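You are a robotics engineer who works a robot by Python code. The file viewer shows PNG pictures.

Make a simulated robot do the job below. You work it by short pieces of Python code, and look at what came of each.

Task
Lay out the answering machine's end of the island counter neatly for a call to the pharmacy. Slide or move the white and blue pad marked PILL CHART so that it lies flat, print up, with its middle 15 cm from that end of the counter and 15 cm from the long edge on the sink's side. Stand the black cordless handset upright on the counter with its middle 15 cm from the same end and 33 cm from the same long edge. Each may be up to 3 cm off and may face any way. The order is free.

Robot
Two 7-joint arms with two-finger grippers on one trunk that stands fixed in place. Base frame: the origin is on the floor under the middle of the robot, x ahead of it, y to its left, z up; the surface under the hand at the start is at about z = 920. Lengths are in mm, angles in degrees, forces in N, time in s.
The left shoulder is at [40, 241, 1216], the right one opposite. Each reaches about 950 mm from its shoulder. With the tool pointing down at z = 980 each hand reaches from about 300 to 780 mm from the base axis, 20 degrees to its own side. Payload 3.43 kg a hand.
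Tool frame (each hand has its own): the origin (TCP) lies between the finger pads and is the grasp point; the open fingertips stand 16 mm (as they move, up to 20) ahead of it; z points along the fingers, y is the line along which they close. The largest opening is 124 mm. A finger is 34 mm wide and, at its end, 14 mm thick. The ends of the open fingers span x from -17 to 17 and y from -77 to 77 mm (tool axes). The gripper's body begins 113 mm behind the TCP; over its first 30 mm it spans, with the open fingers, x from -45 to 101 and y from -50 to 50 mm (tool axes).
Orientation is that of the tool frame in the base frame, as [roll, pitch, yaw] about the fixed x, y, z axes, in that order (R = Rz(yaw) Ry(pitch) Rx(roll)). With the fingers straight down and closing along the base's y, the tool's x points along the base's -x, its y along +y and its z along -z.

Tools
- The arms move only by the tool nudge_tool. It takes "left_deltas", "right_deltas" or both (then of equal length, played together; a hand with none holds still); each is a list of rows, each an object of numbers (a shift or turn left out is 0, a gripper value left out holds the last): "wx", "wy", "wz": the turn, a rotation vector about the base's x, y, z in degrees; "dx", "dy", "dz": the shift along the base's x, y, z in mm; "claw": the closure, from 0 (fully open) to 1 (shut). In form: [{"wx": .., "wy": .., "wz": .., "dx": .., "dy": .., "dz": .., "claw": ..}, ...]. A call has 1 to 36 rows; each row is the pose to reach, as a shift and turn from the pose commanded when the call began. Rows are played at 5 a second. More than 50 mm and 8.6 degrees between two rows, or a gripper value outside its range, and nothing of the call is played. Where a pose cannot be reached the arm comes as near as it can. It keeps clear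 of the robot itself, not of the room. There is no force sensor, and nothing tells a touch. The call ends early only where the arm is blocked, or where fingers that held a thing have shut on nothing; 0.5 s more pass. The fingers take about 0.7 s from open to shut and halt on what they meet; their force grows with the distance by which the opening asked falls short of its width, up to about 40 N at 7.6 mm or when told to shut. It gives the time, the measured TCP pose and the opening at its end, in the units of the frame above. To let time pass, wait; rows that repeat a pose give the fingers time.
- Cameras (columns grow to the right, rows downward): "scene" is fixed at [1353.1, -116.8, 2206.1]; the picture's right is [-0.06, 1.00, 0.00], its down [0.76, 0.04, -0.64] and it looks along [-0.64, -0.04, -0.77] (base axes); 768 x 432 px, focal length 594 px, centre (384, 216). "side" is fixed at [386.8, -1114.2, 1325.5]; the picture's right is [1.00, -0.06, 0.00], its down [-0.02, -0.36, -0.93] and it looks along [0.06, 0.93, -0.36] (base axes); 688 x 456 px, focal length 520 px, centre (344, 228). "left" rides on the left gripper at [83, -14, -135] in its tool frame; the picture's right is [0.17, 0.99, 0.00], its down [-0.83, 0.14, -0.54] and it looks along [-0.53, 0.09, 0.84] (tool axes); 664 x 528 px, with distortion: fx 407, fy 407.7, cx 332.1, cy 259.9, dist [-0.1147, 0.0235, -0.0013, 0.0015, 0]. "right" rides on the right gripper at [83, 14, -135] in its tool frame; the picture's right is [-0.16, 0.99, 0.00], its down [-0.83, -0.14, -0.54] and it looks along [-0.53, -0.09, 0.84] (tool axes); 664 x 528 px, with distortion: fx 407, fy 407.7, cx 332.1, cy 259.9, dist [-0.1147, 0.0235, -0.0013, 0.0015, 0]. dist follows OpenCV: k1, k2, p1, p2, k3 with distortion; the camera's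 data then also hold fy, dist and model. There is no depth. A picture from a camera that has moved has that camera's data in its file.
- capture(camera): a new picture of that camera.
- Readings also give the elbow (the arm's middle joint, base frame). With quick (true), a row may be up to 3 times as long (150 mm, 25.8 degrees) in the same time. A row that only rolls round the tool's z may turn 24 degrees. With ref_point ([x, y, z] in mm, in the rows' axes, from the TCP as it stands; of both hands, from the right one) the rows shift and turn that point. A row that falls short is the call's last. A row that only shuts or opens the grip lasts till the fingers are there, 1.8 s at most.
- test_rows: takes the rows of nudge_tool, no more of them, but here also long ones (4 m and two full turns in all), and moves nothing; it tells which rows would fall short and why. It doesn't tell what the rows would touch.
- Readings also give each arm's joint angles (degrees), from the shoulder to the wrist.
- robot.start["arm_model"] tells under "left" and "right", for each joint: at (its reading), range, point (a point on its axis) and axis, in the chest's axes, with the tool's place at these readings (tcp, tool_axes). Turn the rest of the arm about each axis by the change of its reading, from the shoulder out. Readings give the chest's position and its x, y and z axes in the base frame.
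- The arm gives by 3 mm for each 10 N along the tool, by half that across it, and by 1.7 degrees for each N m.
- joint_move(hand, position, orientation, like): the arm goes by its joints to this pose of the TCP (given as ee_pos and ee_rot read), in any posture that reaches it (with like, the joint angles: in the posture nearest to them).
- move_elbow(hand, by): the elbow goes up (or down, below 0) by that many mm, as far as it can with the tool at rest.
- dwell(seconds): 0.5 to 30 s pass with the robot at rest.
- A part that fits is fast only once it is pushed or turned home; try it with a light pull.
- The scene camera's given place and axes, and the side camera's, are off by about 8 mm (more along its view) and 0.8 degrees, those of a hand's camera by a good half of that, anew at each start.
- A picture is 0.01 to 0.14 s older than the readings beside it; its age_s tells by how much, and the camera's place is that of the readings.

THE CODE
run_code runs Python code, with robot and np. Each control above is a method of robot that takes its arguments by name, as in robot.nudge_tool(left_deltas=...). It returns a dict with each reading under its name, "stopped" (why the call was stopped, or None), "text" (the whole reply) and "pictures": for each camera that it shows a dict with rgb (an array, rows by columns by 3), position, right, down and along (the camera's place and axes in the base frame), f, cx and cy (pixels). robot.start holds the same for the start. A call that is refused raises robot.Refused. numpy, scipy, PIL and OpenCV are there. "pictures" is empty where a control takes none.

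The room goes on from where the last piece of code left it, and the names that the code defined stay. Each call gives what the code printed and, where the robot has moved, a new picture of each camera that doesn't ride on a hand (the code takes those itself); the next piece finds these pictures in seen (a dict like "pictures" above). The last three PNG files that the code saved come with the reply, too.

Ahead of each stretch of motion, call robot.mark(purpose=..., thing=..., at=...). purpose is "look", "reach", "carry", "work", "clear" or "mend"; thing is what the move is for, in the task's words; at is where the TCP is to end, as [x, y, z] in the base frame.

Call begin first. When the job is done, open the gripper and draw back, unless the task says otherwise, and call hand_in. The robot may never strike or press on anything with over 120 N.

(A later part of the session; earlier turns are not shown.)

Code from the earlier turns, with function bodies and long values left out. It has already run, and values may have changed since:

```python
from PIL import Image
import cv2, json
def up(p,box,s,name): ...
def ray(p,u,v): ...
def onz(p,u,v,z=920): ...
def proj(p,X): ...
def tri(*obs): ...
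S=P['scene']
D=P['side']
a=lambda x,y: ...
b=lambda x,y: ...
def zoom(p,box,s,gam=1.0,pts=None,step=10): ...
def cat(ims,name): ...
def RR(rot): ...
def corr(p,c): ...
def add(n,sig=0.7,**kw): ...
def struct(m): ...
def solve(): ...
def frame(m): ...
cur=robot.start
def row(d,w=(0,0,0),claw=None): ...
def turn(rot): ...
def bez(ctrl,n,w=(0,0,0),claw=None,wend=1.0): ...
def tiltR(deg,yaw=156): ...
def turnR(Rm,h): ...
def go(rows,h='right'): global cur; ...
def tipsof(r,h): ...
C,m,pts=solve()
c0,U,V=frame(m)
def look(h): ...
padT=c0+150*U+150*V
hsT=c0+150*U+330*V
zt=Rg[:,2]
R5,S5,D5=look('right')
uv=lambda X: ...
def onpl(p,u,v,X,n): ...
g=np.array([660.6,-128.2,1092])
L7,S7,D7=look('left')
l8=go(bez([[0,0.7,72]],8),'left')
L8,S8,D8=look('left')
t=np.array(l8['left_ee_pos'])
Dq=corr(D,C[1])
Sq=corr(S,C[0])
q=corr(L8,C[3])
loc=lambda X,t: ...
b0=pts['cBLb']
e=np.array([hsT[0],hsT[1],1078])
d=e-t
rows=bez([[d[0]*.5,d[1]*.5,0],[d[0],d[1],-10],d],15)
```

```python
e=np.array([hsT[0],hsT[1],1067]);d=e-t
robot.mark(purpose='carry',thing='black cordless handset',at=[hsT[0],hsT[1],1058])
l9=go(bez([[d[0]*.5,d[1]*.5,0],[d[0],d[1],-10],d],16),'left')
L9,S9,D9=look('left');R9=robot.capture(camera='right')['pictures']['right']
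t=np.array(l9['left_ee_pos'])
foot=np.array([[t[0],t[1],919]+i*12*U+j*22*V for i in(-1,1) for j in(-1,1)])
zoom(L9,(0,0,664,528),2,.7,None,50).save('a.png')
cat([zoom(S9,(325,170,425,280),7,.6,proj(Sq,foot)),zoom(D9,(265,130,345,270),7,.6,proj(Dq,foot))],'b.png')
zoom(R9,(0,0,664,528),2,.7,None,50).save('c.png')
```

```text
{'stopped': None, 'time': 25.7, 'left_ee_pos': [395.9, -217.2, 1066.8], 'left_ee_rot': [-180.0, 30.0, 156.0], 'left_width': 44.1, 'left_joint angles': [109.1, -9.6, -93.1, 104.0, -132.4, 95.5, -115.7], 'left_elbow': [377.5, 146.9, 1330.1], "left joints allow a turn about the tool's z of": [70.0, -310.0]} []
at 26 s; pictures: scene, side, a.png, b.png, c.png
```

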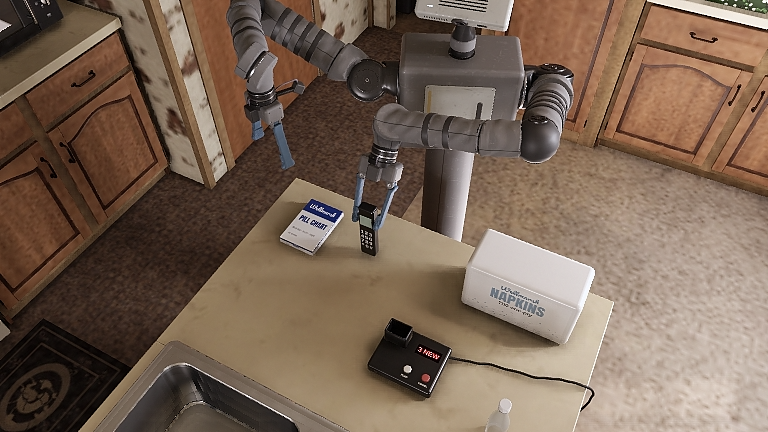

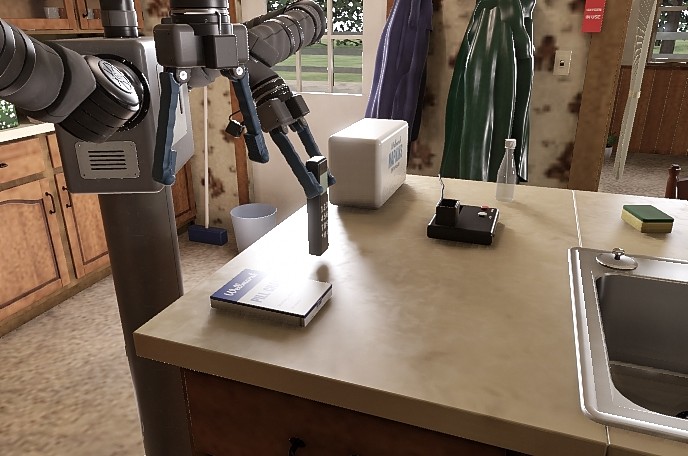

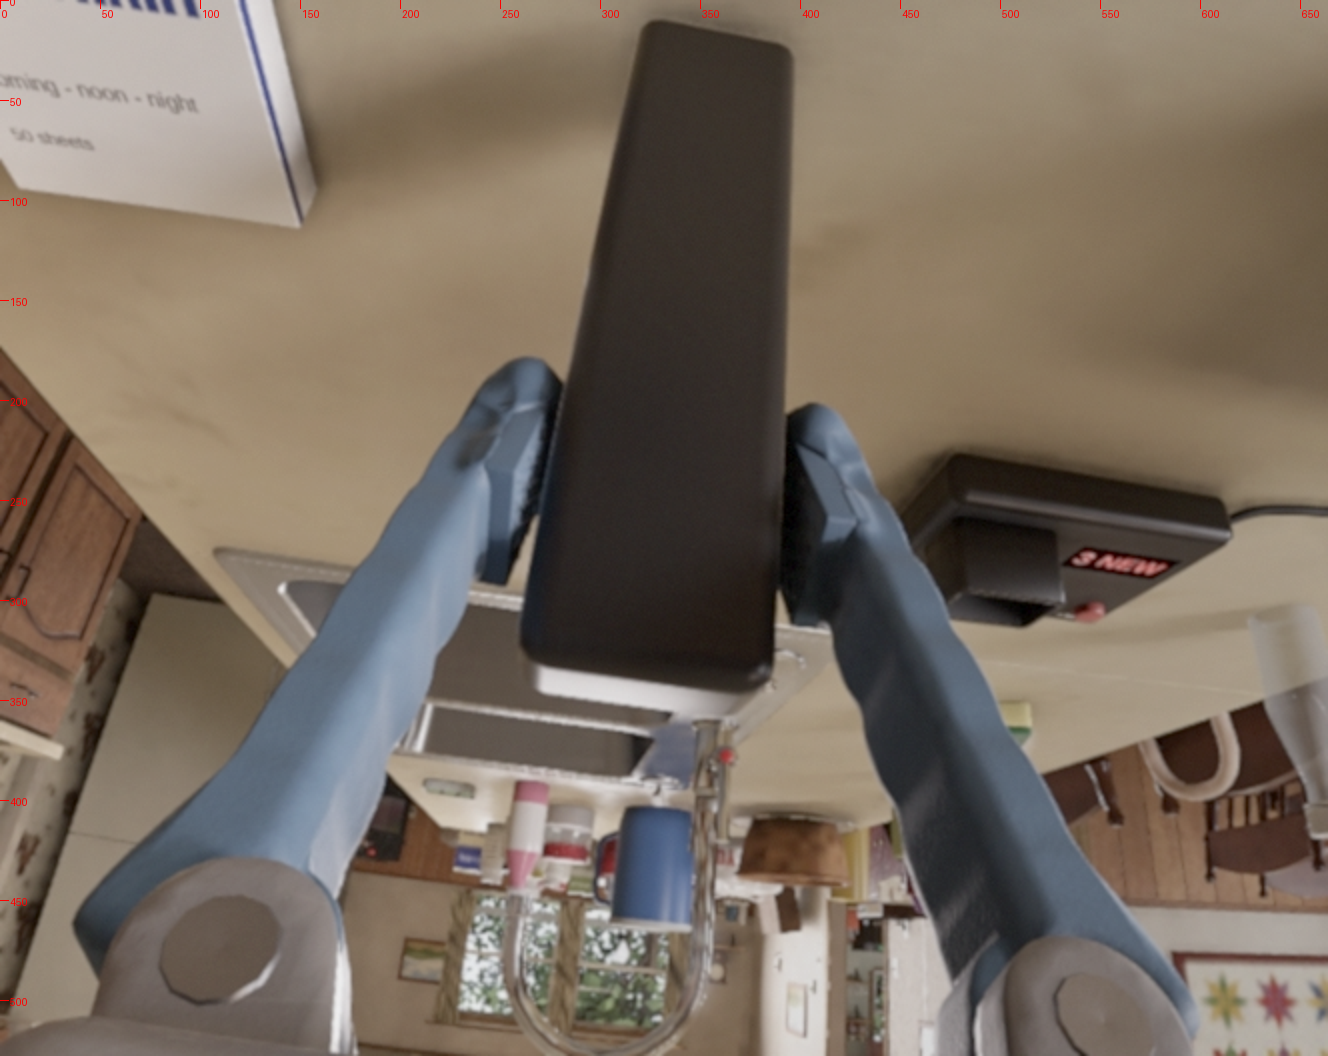

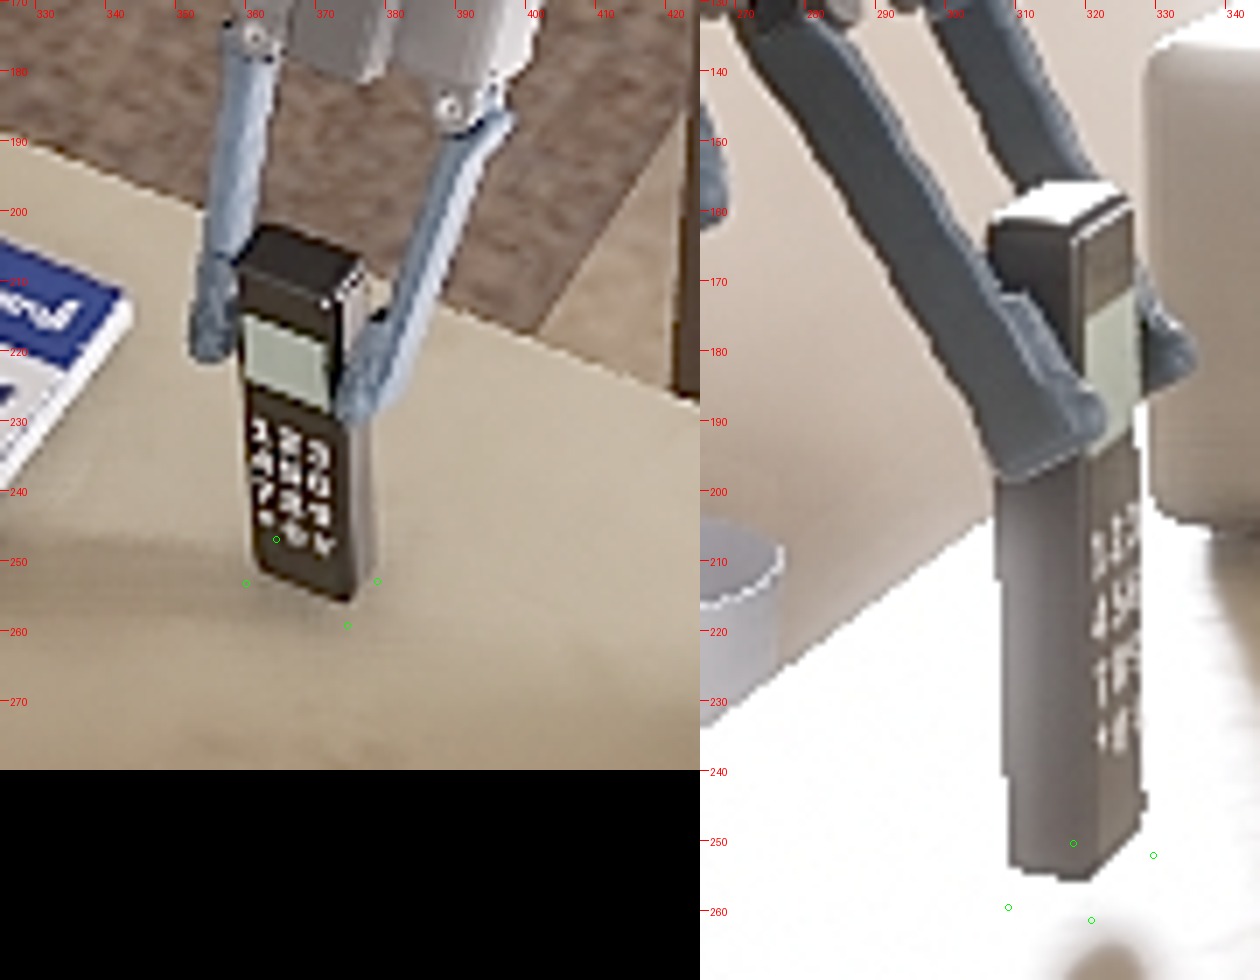

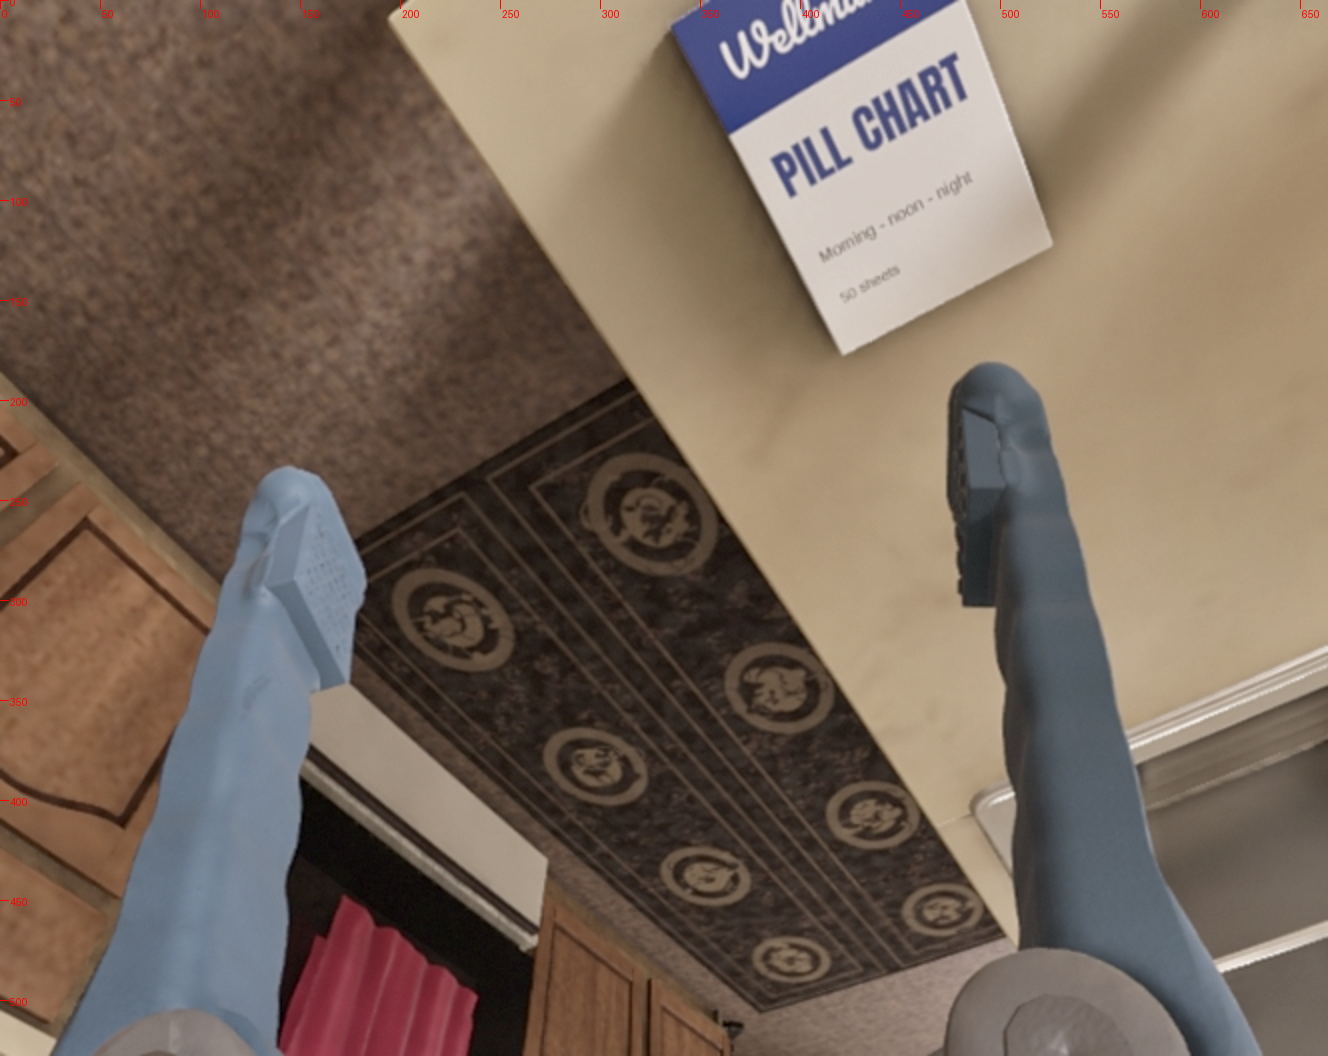

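```python
l10=go(bez([[0,0,-10.5]],5),'left')
L10,S10,D10=look('left')
cat([zoom(L9,(250,0,430,370),3,.7,None,20),zoom(L10,(250,0,430,370),3,.7,None,20)],'a.png')
cat([zoom(S10,(345,190,405,280),8,.6,proj(Sq,foot)),zoom(D9,(295,150,345,290),7,1.3,proj(Dq,foot)),zoom(D10,(295,150,345,290),7,1.3,proj(Dq,foot))],'b.png')
```

```text
{'stopped': None, 'time': 26.8, 'left_ee_pos': [396.0, -217.5, 1060.4], 'left_ee_rot': [-180.0, 30.2, 156.1], 'left_width': 44.1, 'left_joint angles': [107.7, -9.8, -93.4, 104.2, -134.1, 96.0, -115.4], 'left_elbow': [377.4, 149.2, 1324.3], "left joints allow a turn about the tool's z of": [70.0, -310.0]} []
at 27 s; pictures: scene, side, a.png, b.png
```

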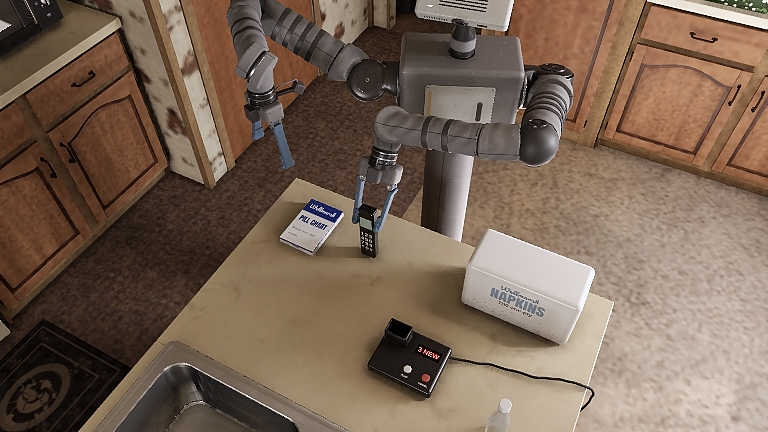

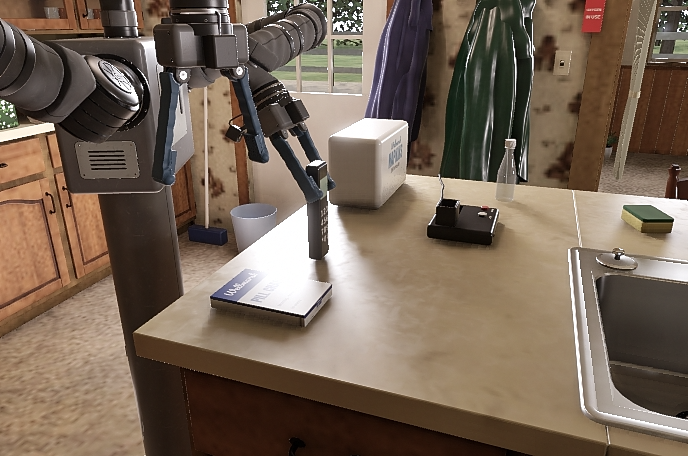

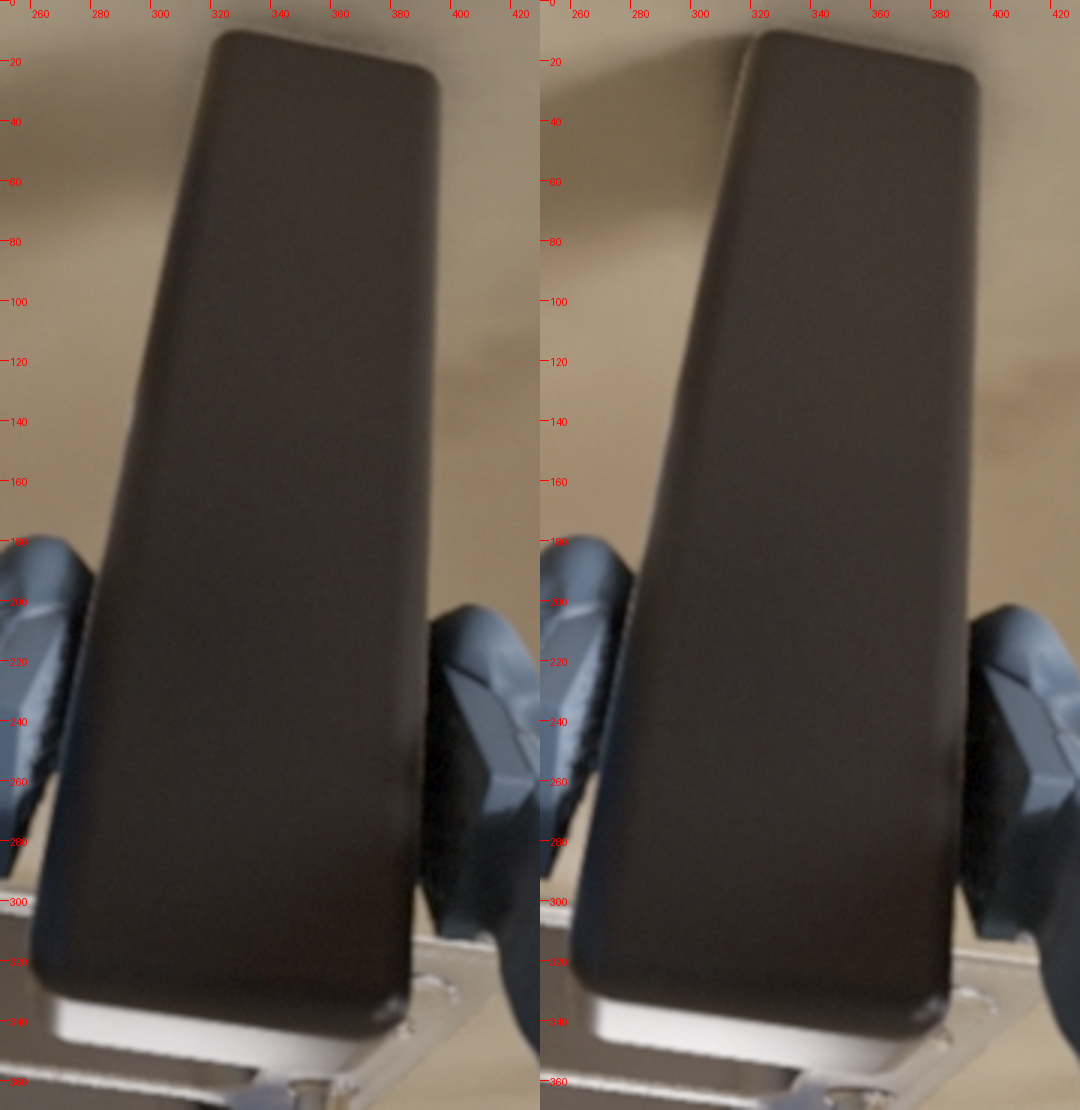

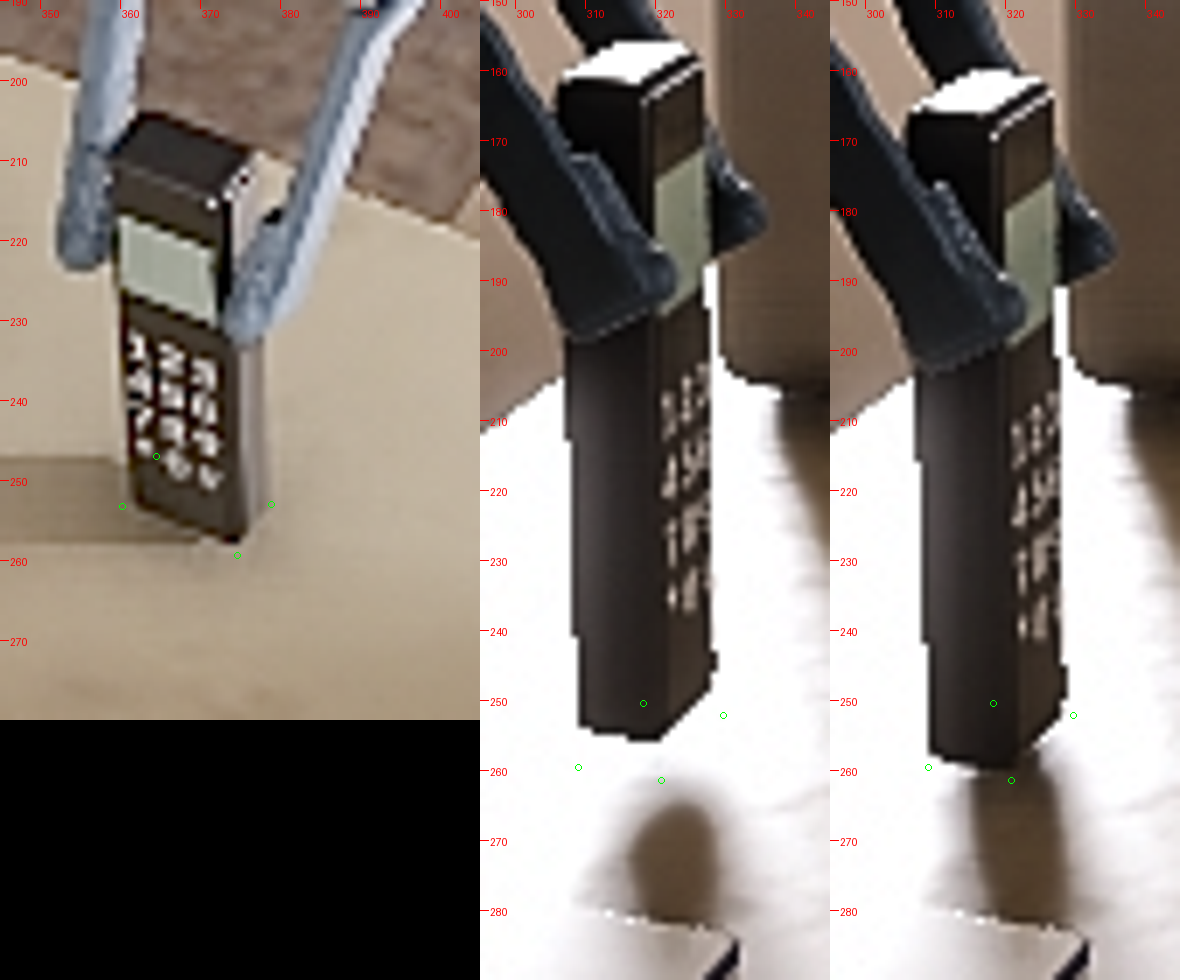

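```python
robot.mark(purpose='clear',thing='black cordless handset',at=[350,-110,1250])
l11=go([row([0,0,3],claw=.74),row([0,0,3.5],claw=.65),row([0,0,3.5],claw=.57),row([0,0,3.5],claw=.4)],'left')
L11,S11,D11=look('left')
zoom(L11,(150,0,520,400),2,.7,None,50).save('a.png')
cat([zoom(S11,(340,190,405,280),8,.6,proj(Sq,foot)),zoom(D11,(295,150,345,290),7,1.,proj(Dq,foot))],'b.png')
d=np.array([350,-110,1250])-np.array(cur['left_ee_pos'])
rows=bez([-110*zt,-150*zt+[0,0,30],d],11,claw=lambda e:.4*max(0,1-e*1.5))
print(robot.test_rows(left_deltas=rows)['text'])
for r in rows: print(round(np.dot([r['dx'],r['dy'],0],U)),round(np.dot([r['dx'],r['dy'],0],V)),round(r['dz']),round(r['claw'],2))
```

```text
{'stopped': None, 'time': 28.0, 'left_ee_pos': [395.9, -218.0, 1061.4], 'left_ee_rot': [180.0, 30.3, 156.1], 'left_width': 75.0, 'left_joint angles': [107.9, -9.8, -93.4, 104.3, -134.0, 96.0, -115.4], 'left_elbow': [378.6, 147.2, 1323.1], "left joints allow a turn about the tool's z of": [70.0, -310.0]} []
every row is in reach
-2 0 4 0.39
-9 0 17 0.35
-20 0 36 0.3
-33 1 62 0.22
-47 4 91 0.14
-61 11 122 0.06
-72 25 150 0.0
-79 44 170 0.0
-83 63 181 0.0
-85 76 187 0.0
-86 80 189 0.0
at 28 s; pictures: scene, side, a.png, b.png
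```

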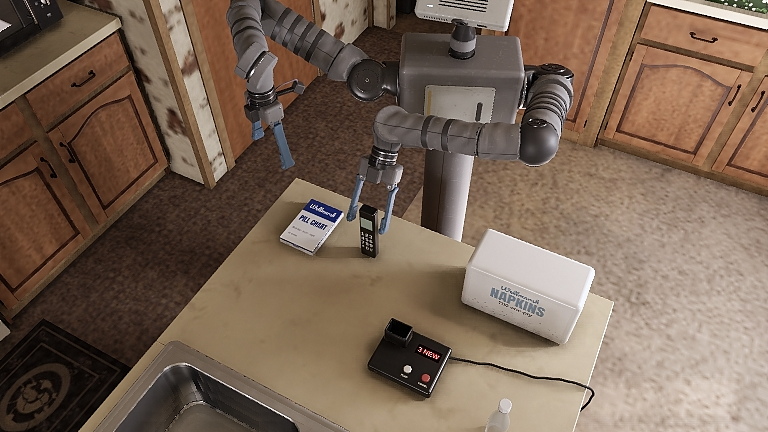

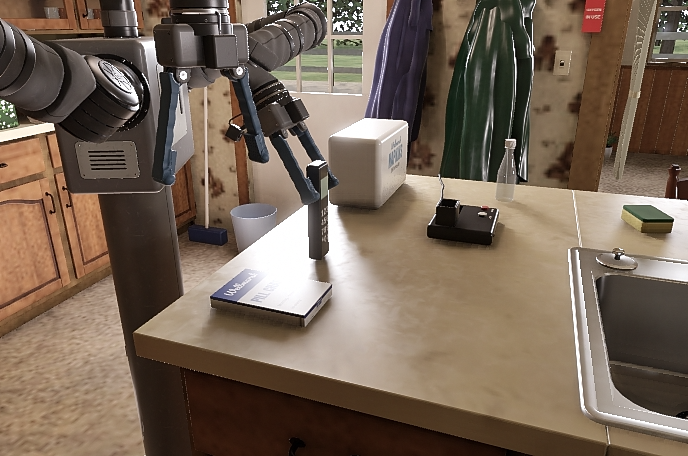

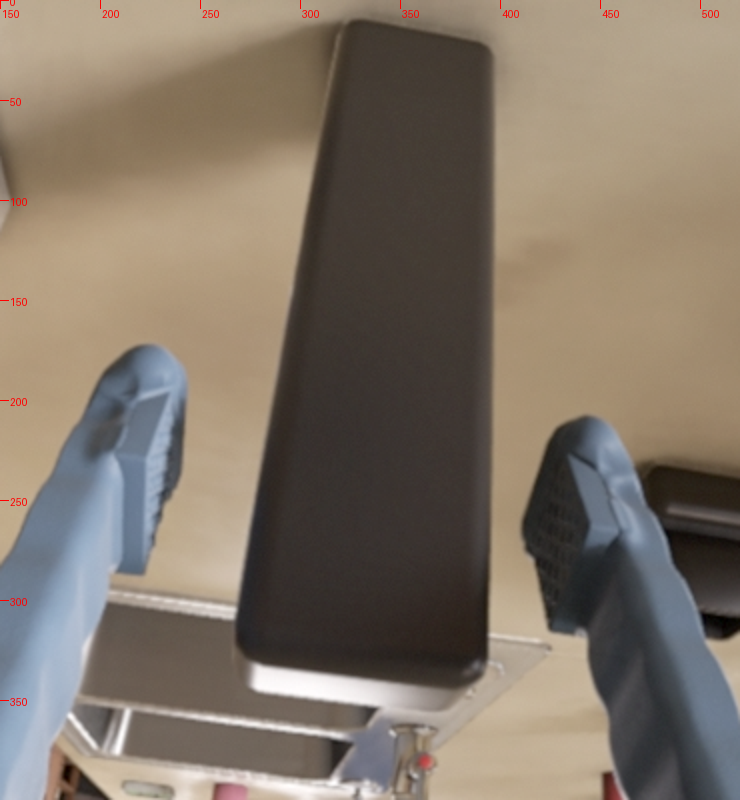

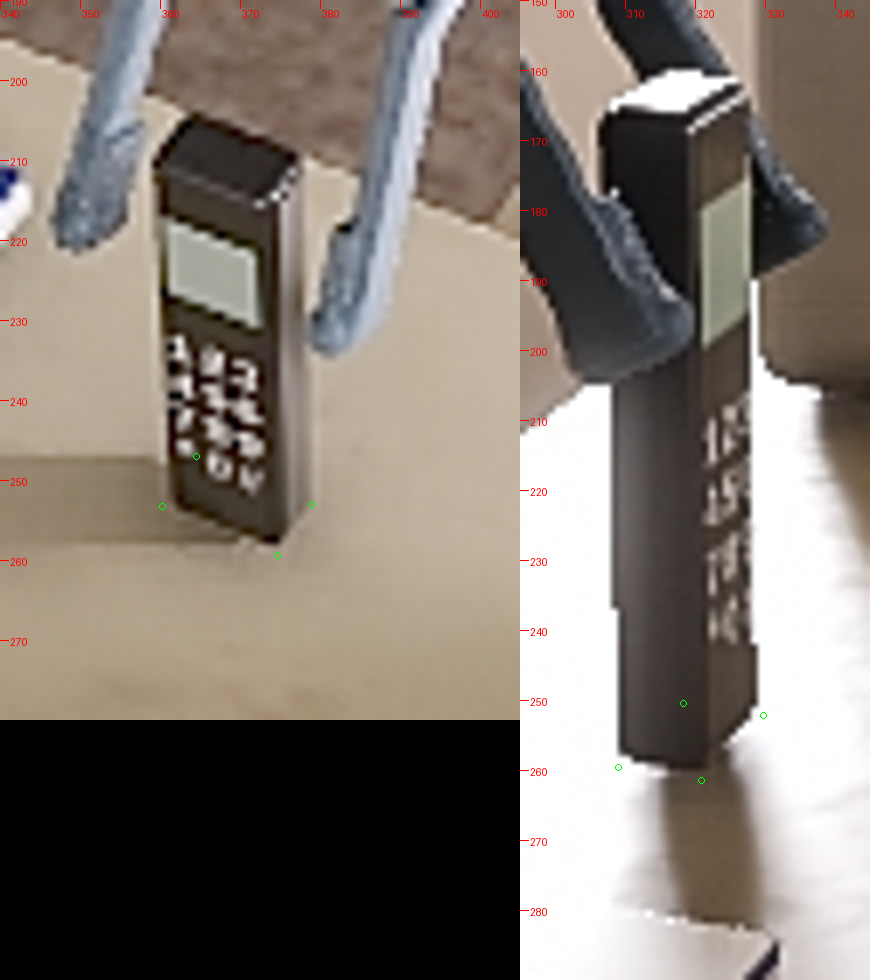

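```python
e=np.array([375,-130,1240.]);d=e-np.array(cur['left_ee_pos'])
rows=bez([-100*zt,-110*zt+[0,0,55],d],11,claw=lambda e:.4*max(0,1-e*1.5))
tr=robot.test_rows(left_deltas=rows)['text'];print(tr);assert 'every row' in tr
robot.mark(purpose='clear',thing='black cordless handset',at=e.tolist())
go(rows,'left')
L12,S12,D12=look('left')
want=np.array([[padT[0],padT[1],939]+i*80*U+j*55*V for i in(-1,1) for j in(-1,1)]+[[hsT[0],hsT[1],1099]])
cat([zoom(S12,(265,170,395,275),7,.8,proj(Sq,want)),zoom(D12,(200,150,345,335),5,1.,proj(Dq,want))],'a.png')
zoom(L12,(0,0,664,528),2,1,proj(corr(L12,C[3]),want),50).save('b.png')
Image.fromarray(np.abs(S12['rgb'].astype(int)-S['rgb']).clip(0,85).astype(np.uint8)*3).save('c.png')
X,er=tri((Sq,368.5,210),(Dq,317,163.7));print('handset',uv(X),X,er)
```

```text
every row is in reach
{'stopped': None, 'time': 30.7, 'left_ee_pos': [373.6, -131.5, 1239.2], 'left_ee_rot': [-179.8, 29.7, 155.9], 'left_width': 124.0, 'left_joint angles': [123.2, 5.0, -77.8, 109.2, -118.0, 107.6, -130.1], 'left_elbow': [343.6, 240.1, 1421.3], "left joints allow a turn about the tool's z of": [40.0, -330.0]} []
handset [148.94 331.  ] [ 395.6 -216.2 1096.8] [0.6, 0.6]
at 31 s; pictures: scene, side, a.png, b.png, c.png
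```

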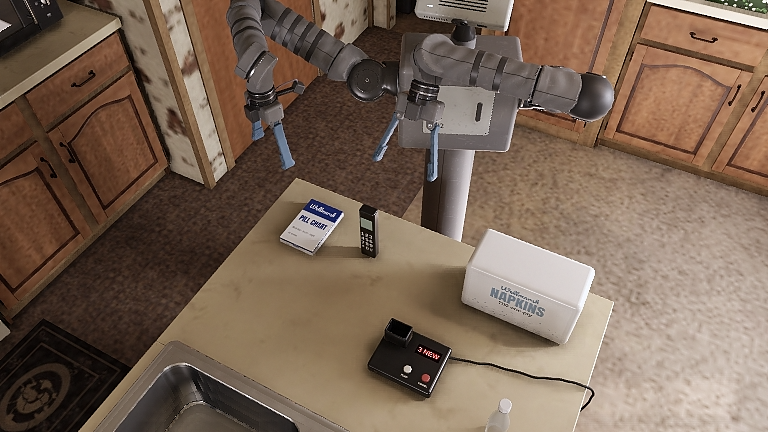

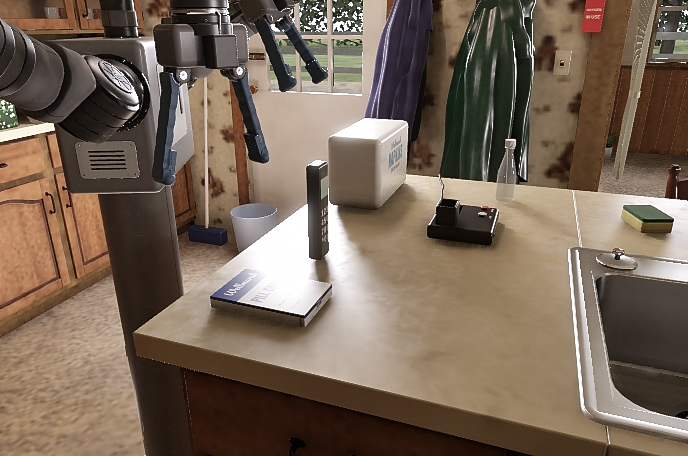

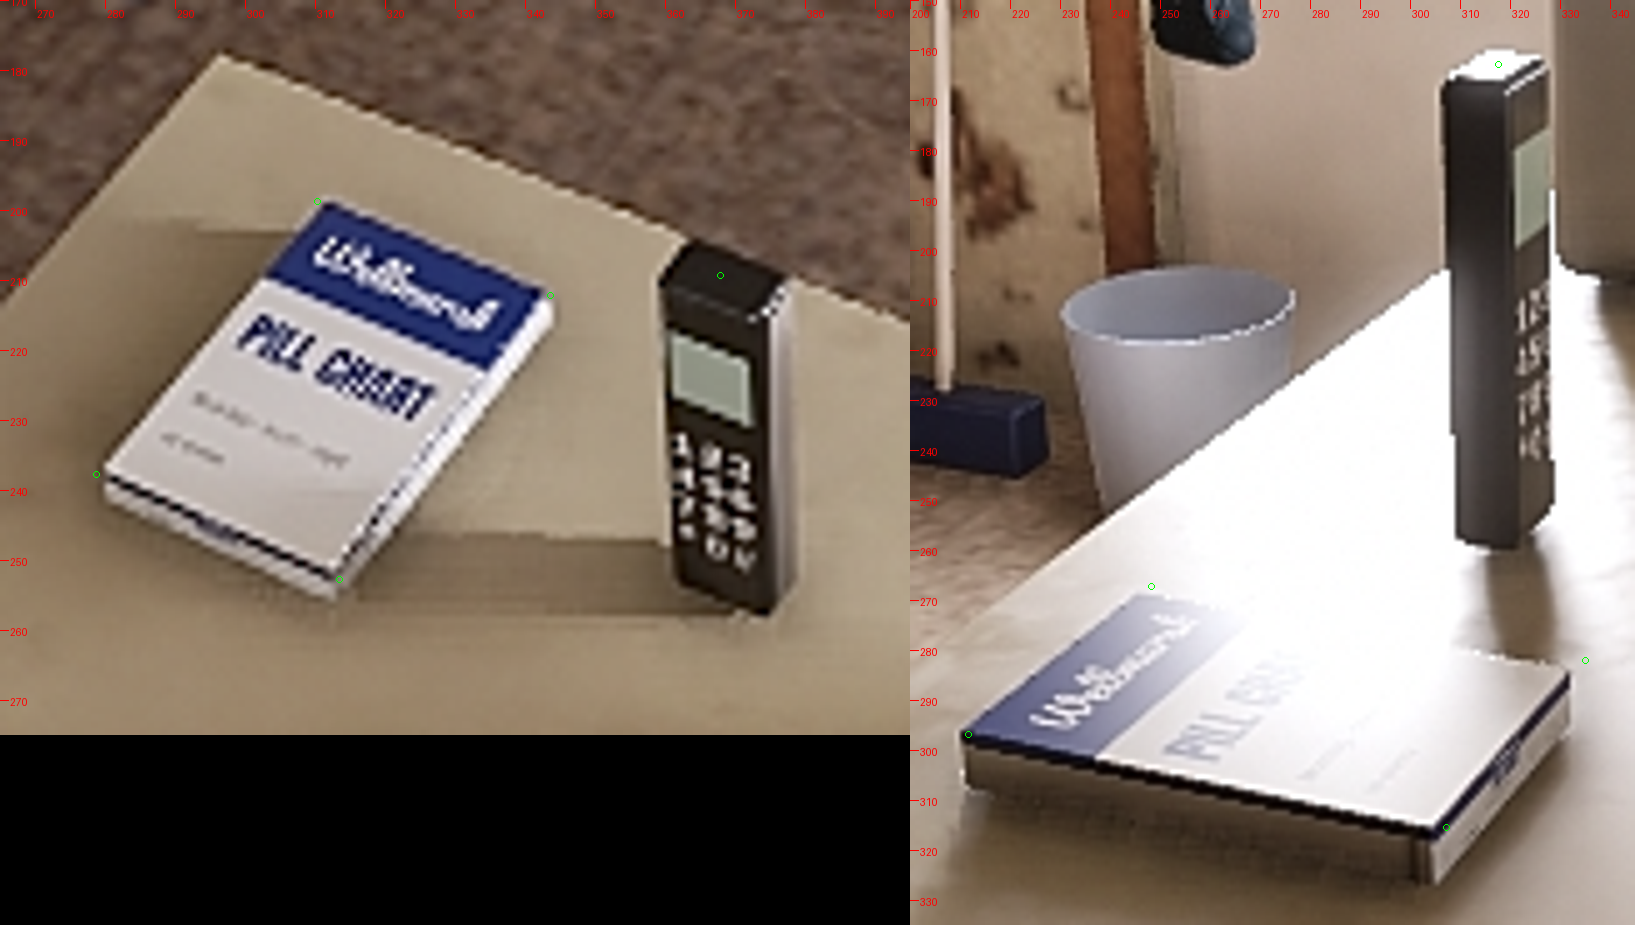

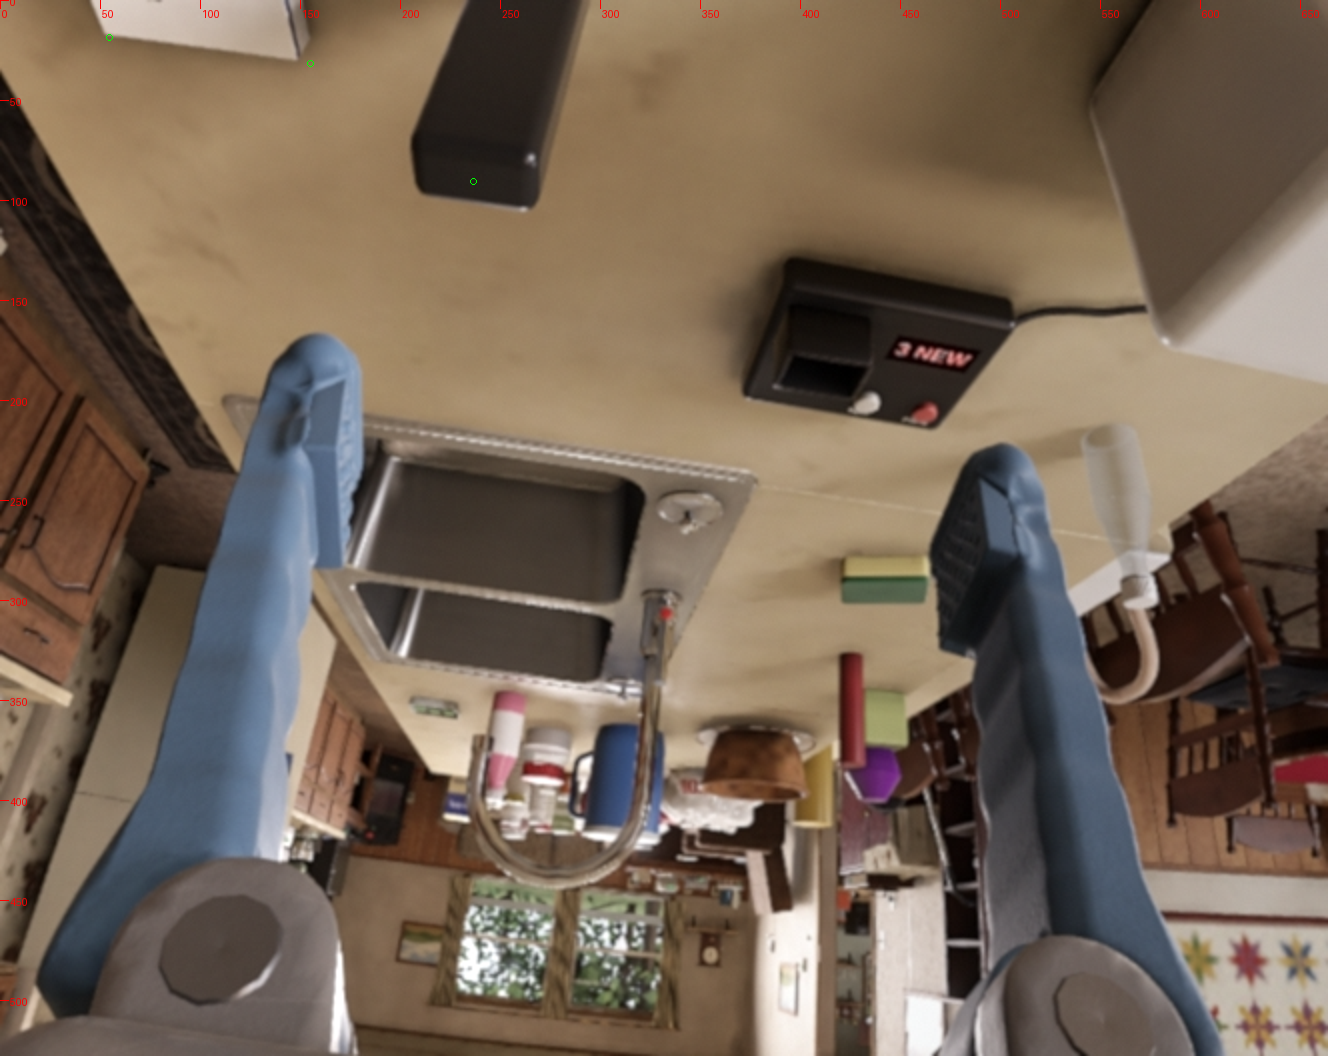

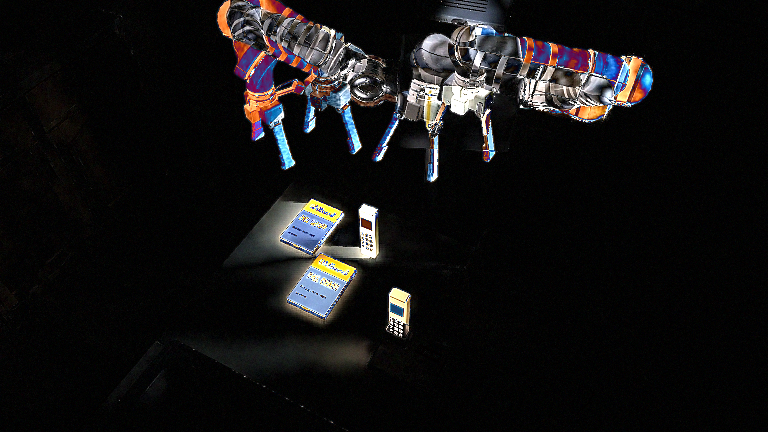

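```python
q=corr(R5,C[2]);print(np.linalg.norm(onz(q,422,177.5,938.5)-onz(q,527,122.5,938.5)))
print(np.linalg.norm(onz(Sq,279.8,236.7,938.5)-onz(Sq,312.5,251.3,938.5)))
R13,S13,D13=look('right')
print(np.abs(cv2.blur(S13['rgb'].astype(float),(5,5))-cv2.blur(S12['rgb'].astype(float),(5,5)))[190:].max())
zoom(R13,(300,0,560,200),4,1,None,20).save('a.png')
```

```text
104.59693067002253
104.92342535350897
1.6000000000000014
at 31 s; pictures: a.png
```

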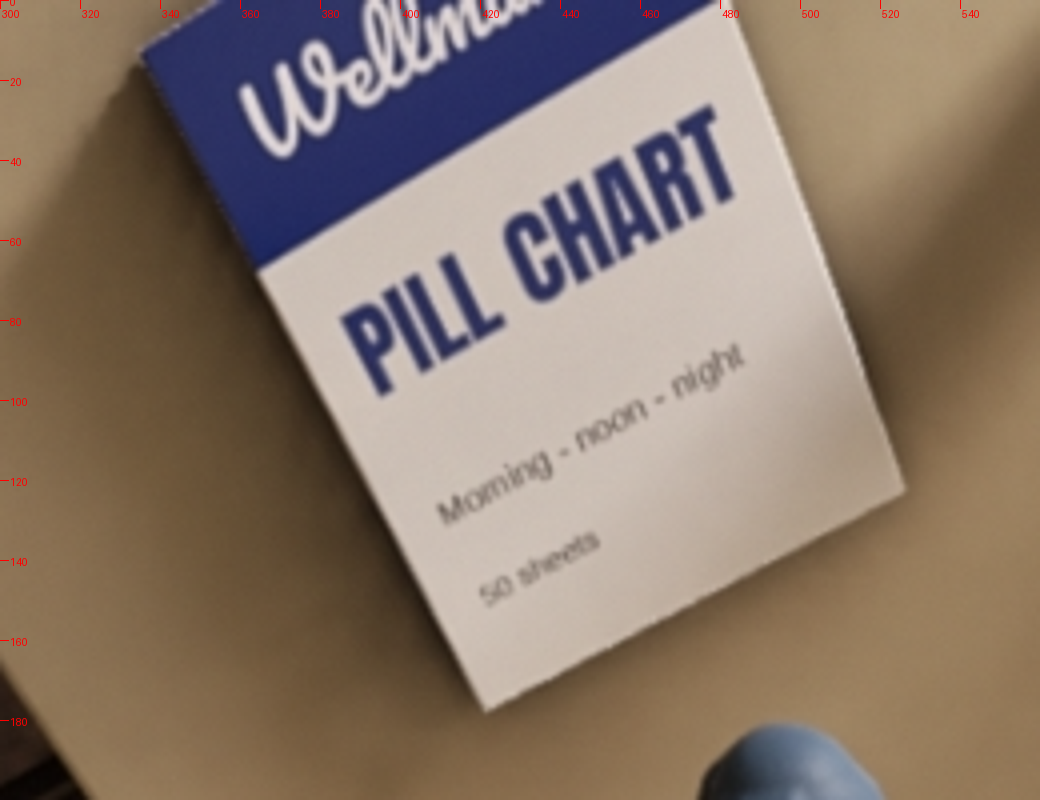

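Request:
hand_in()

```text
Handed in.
```

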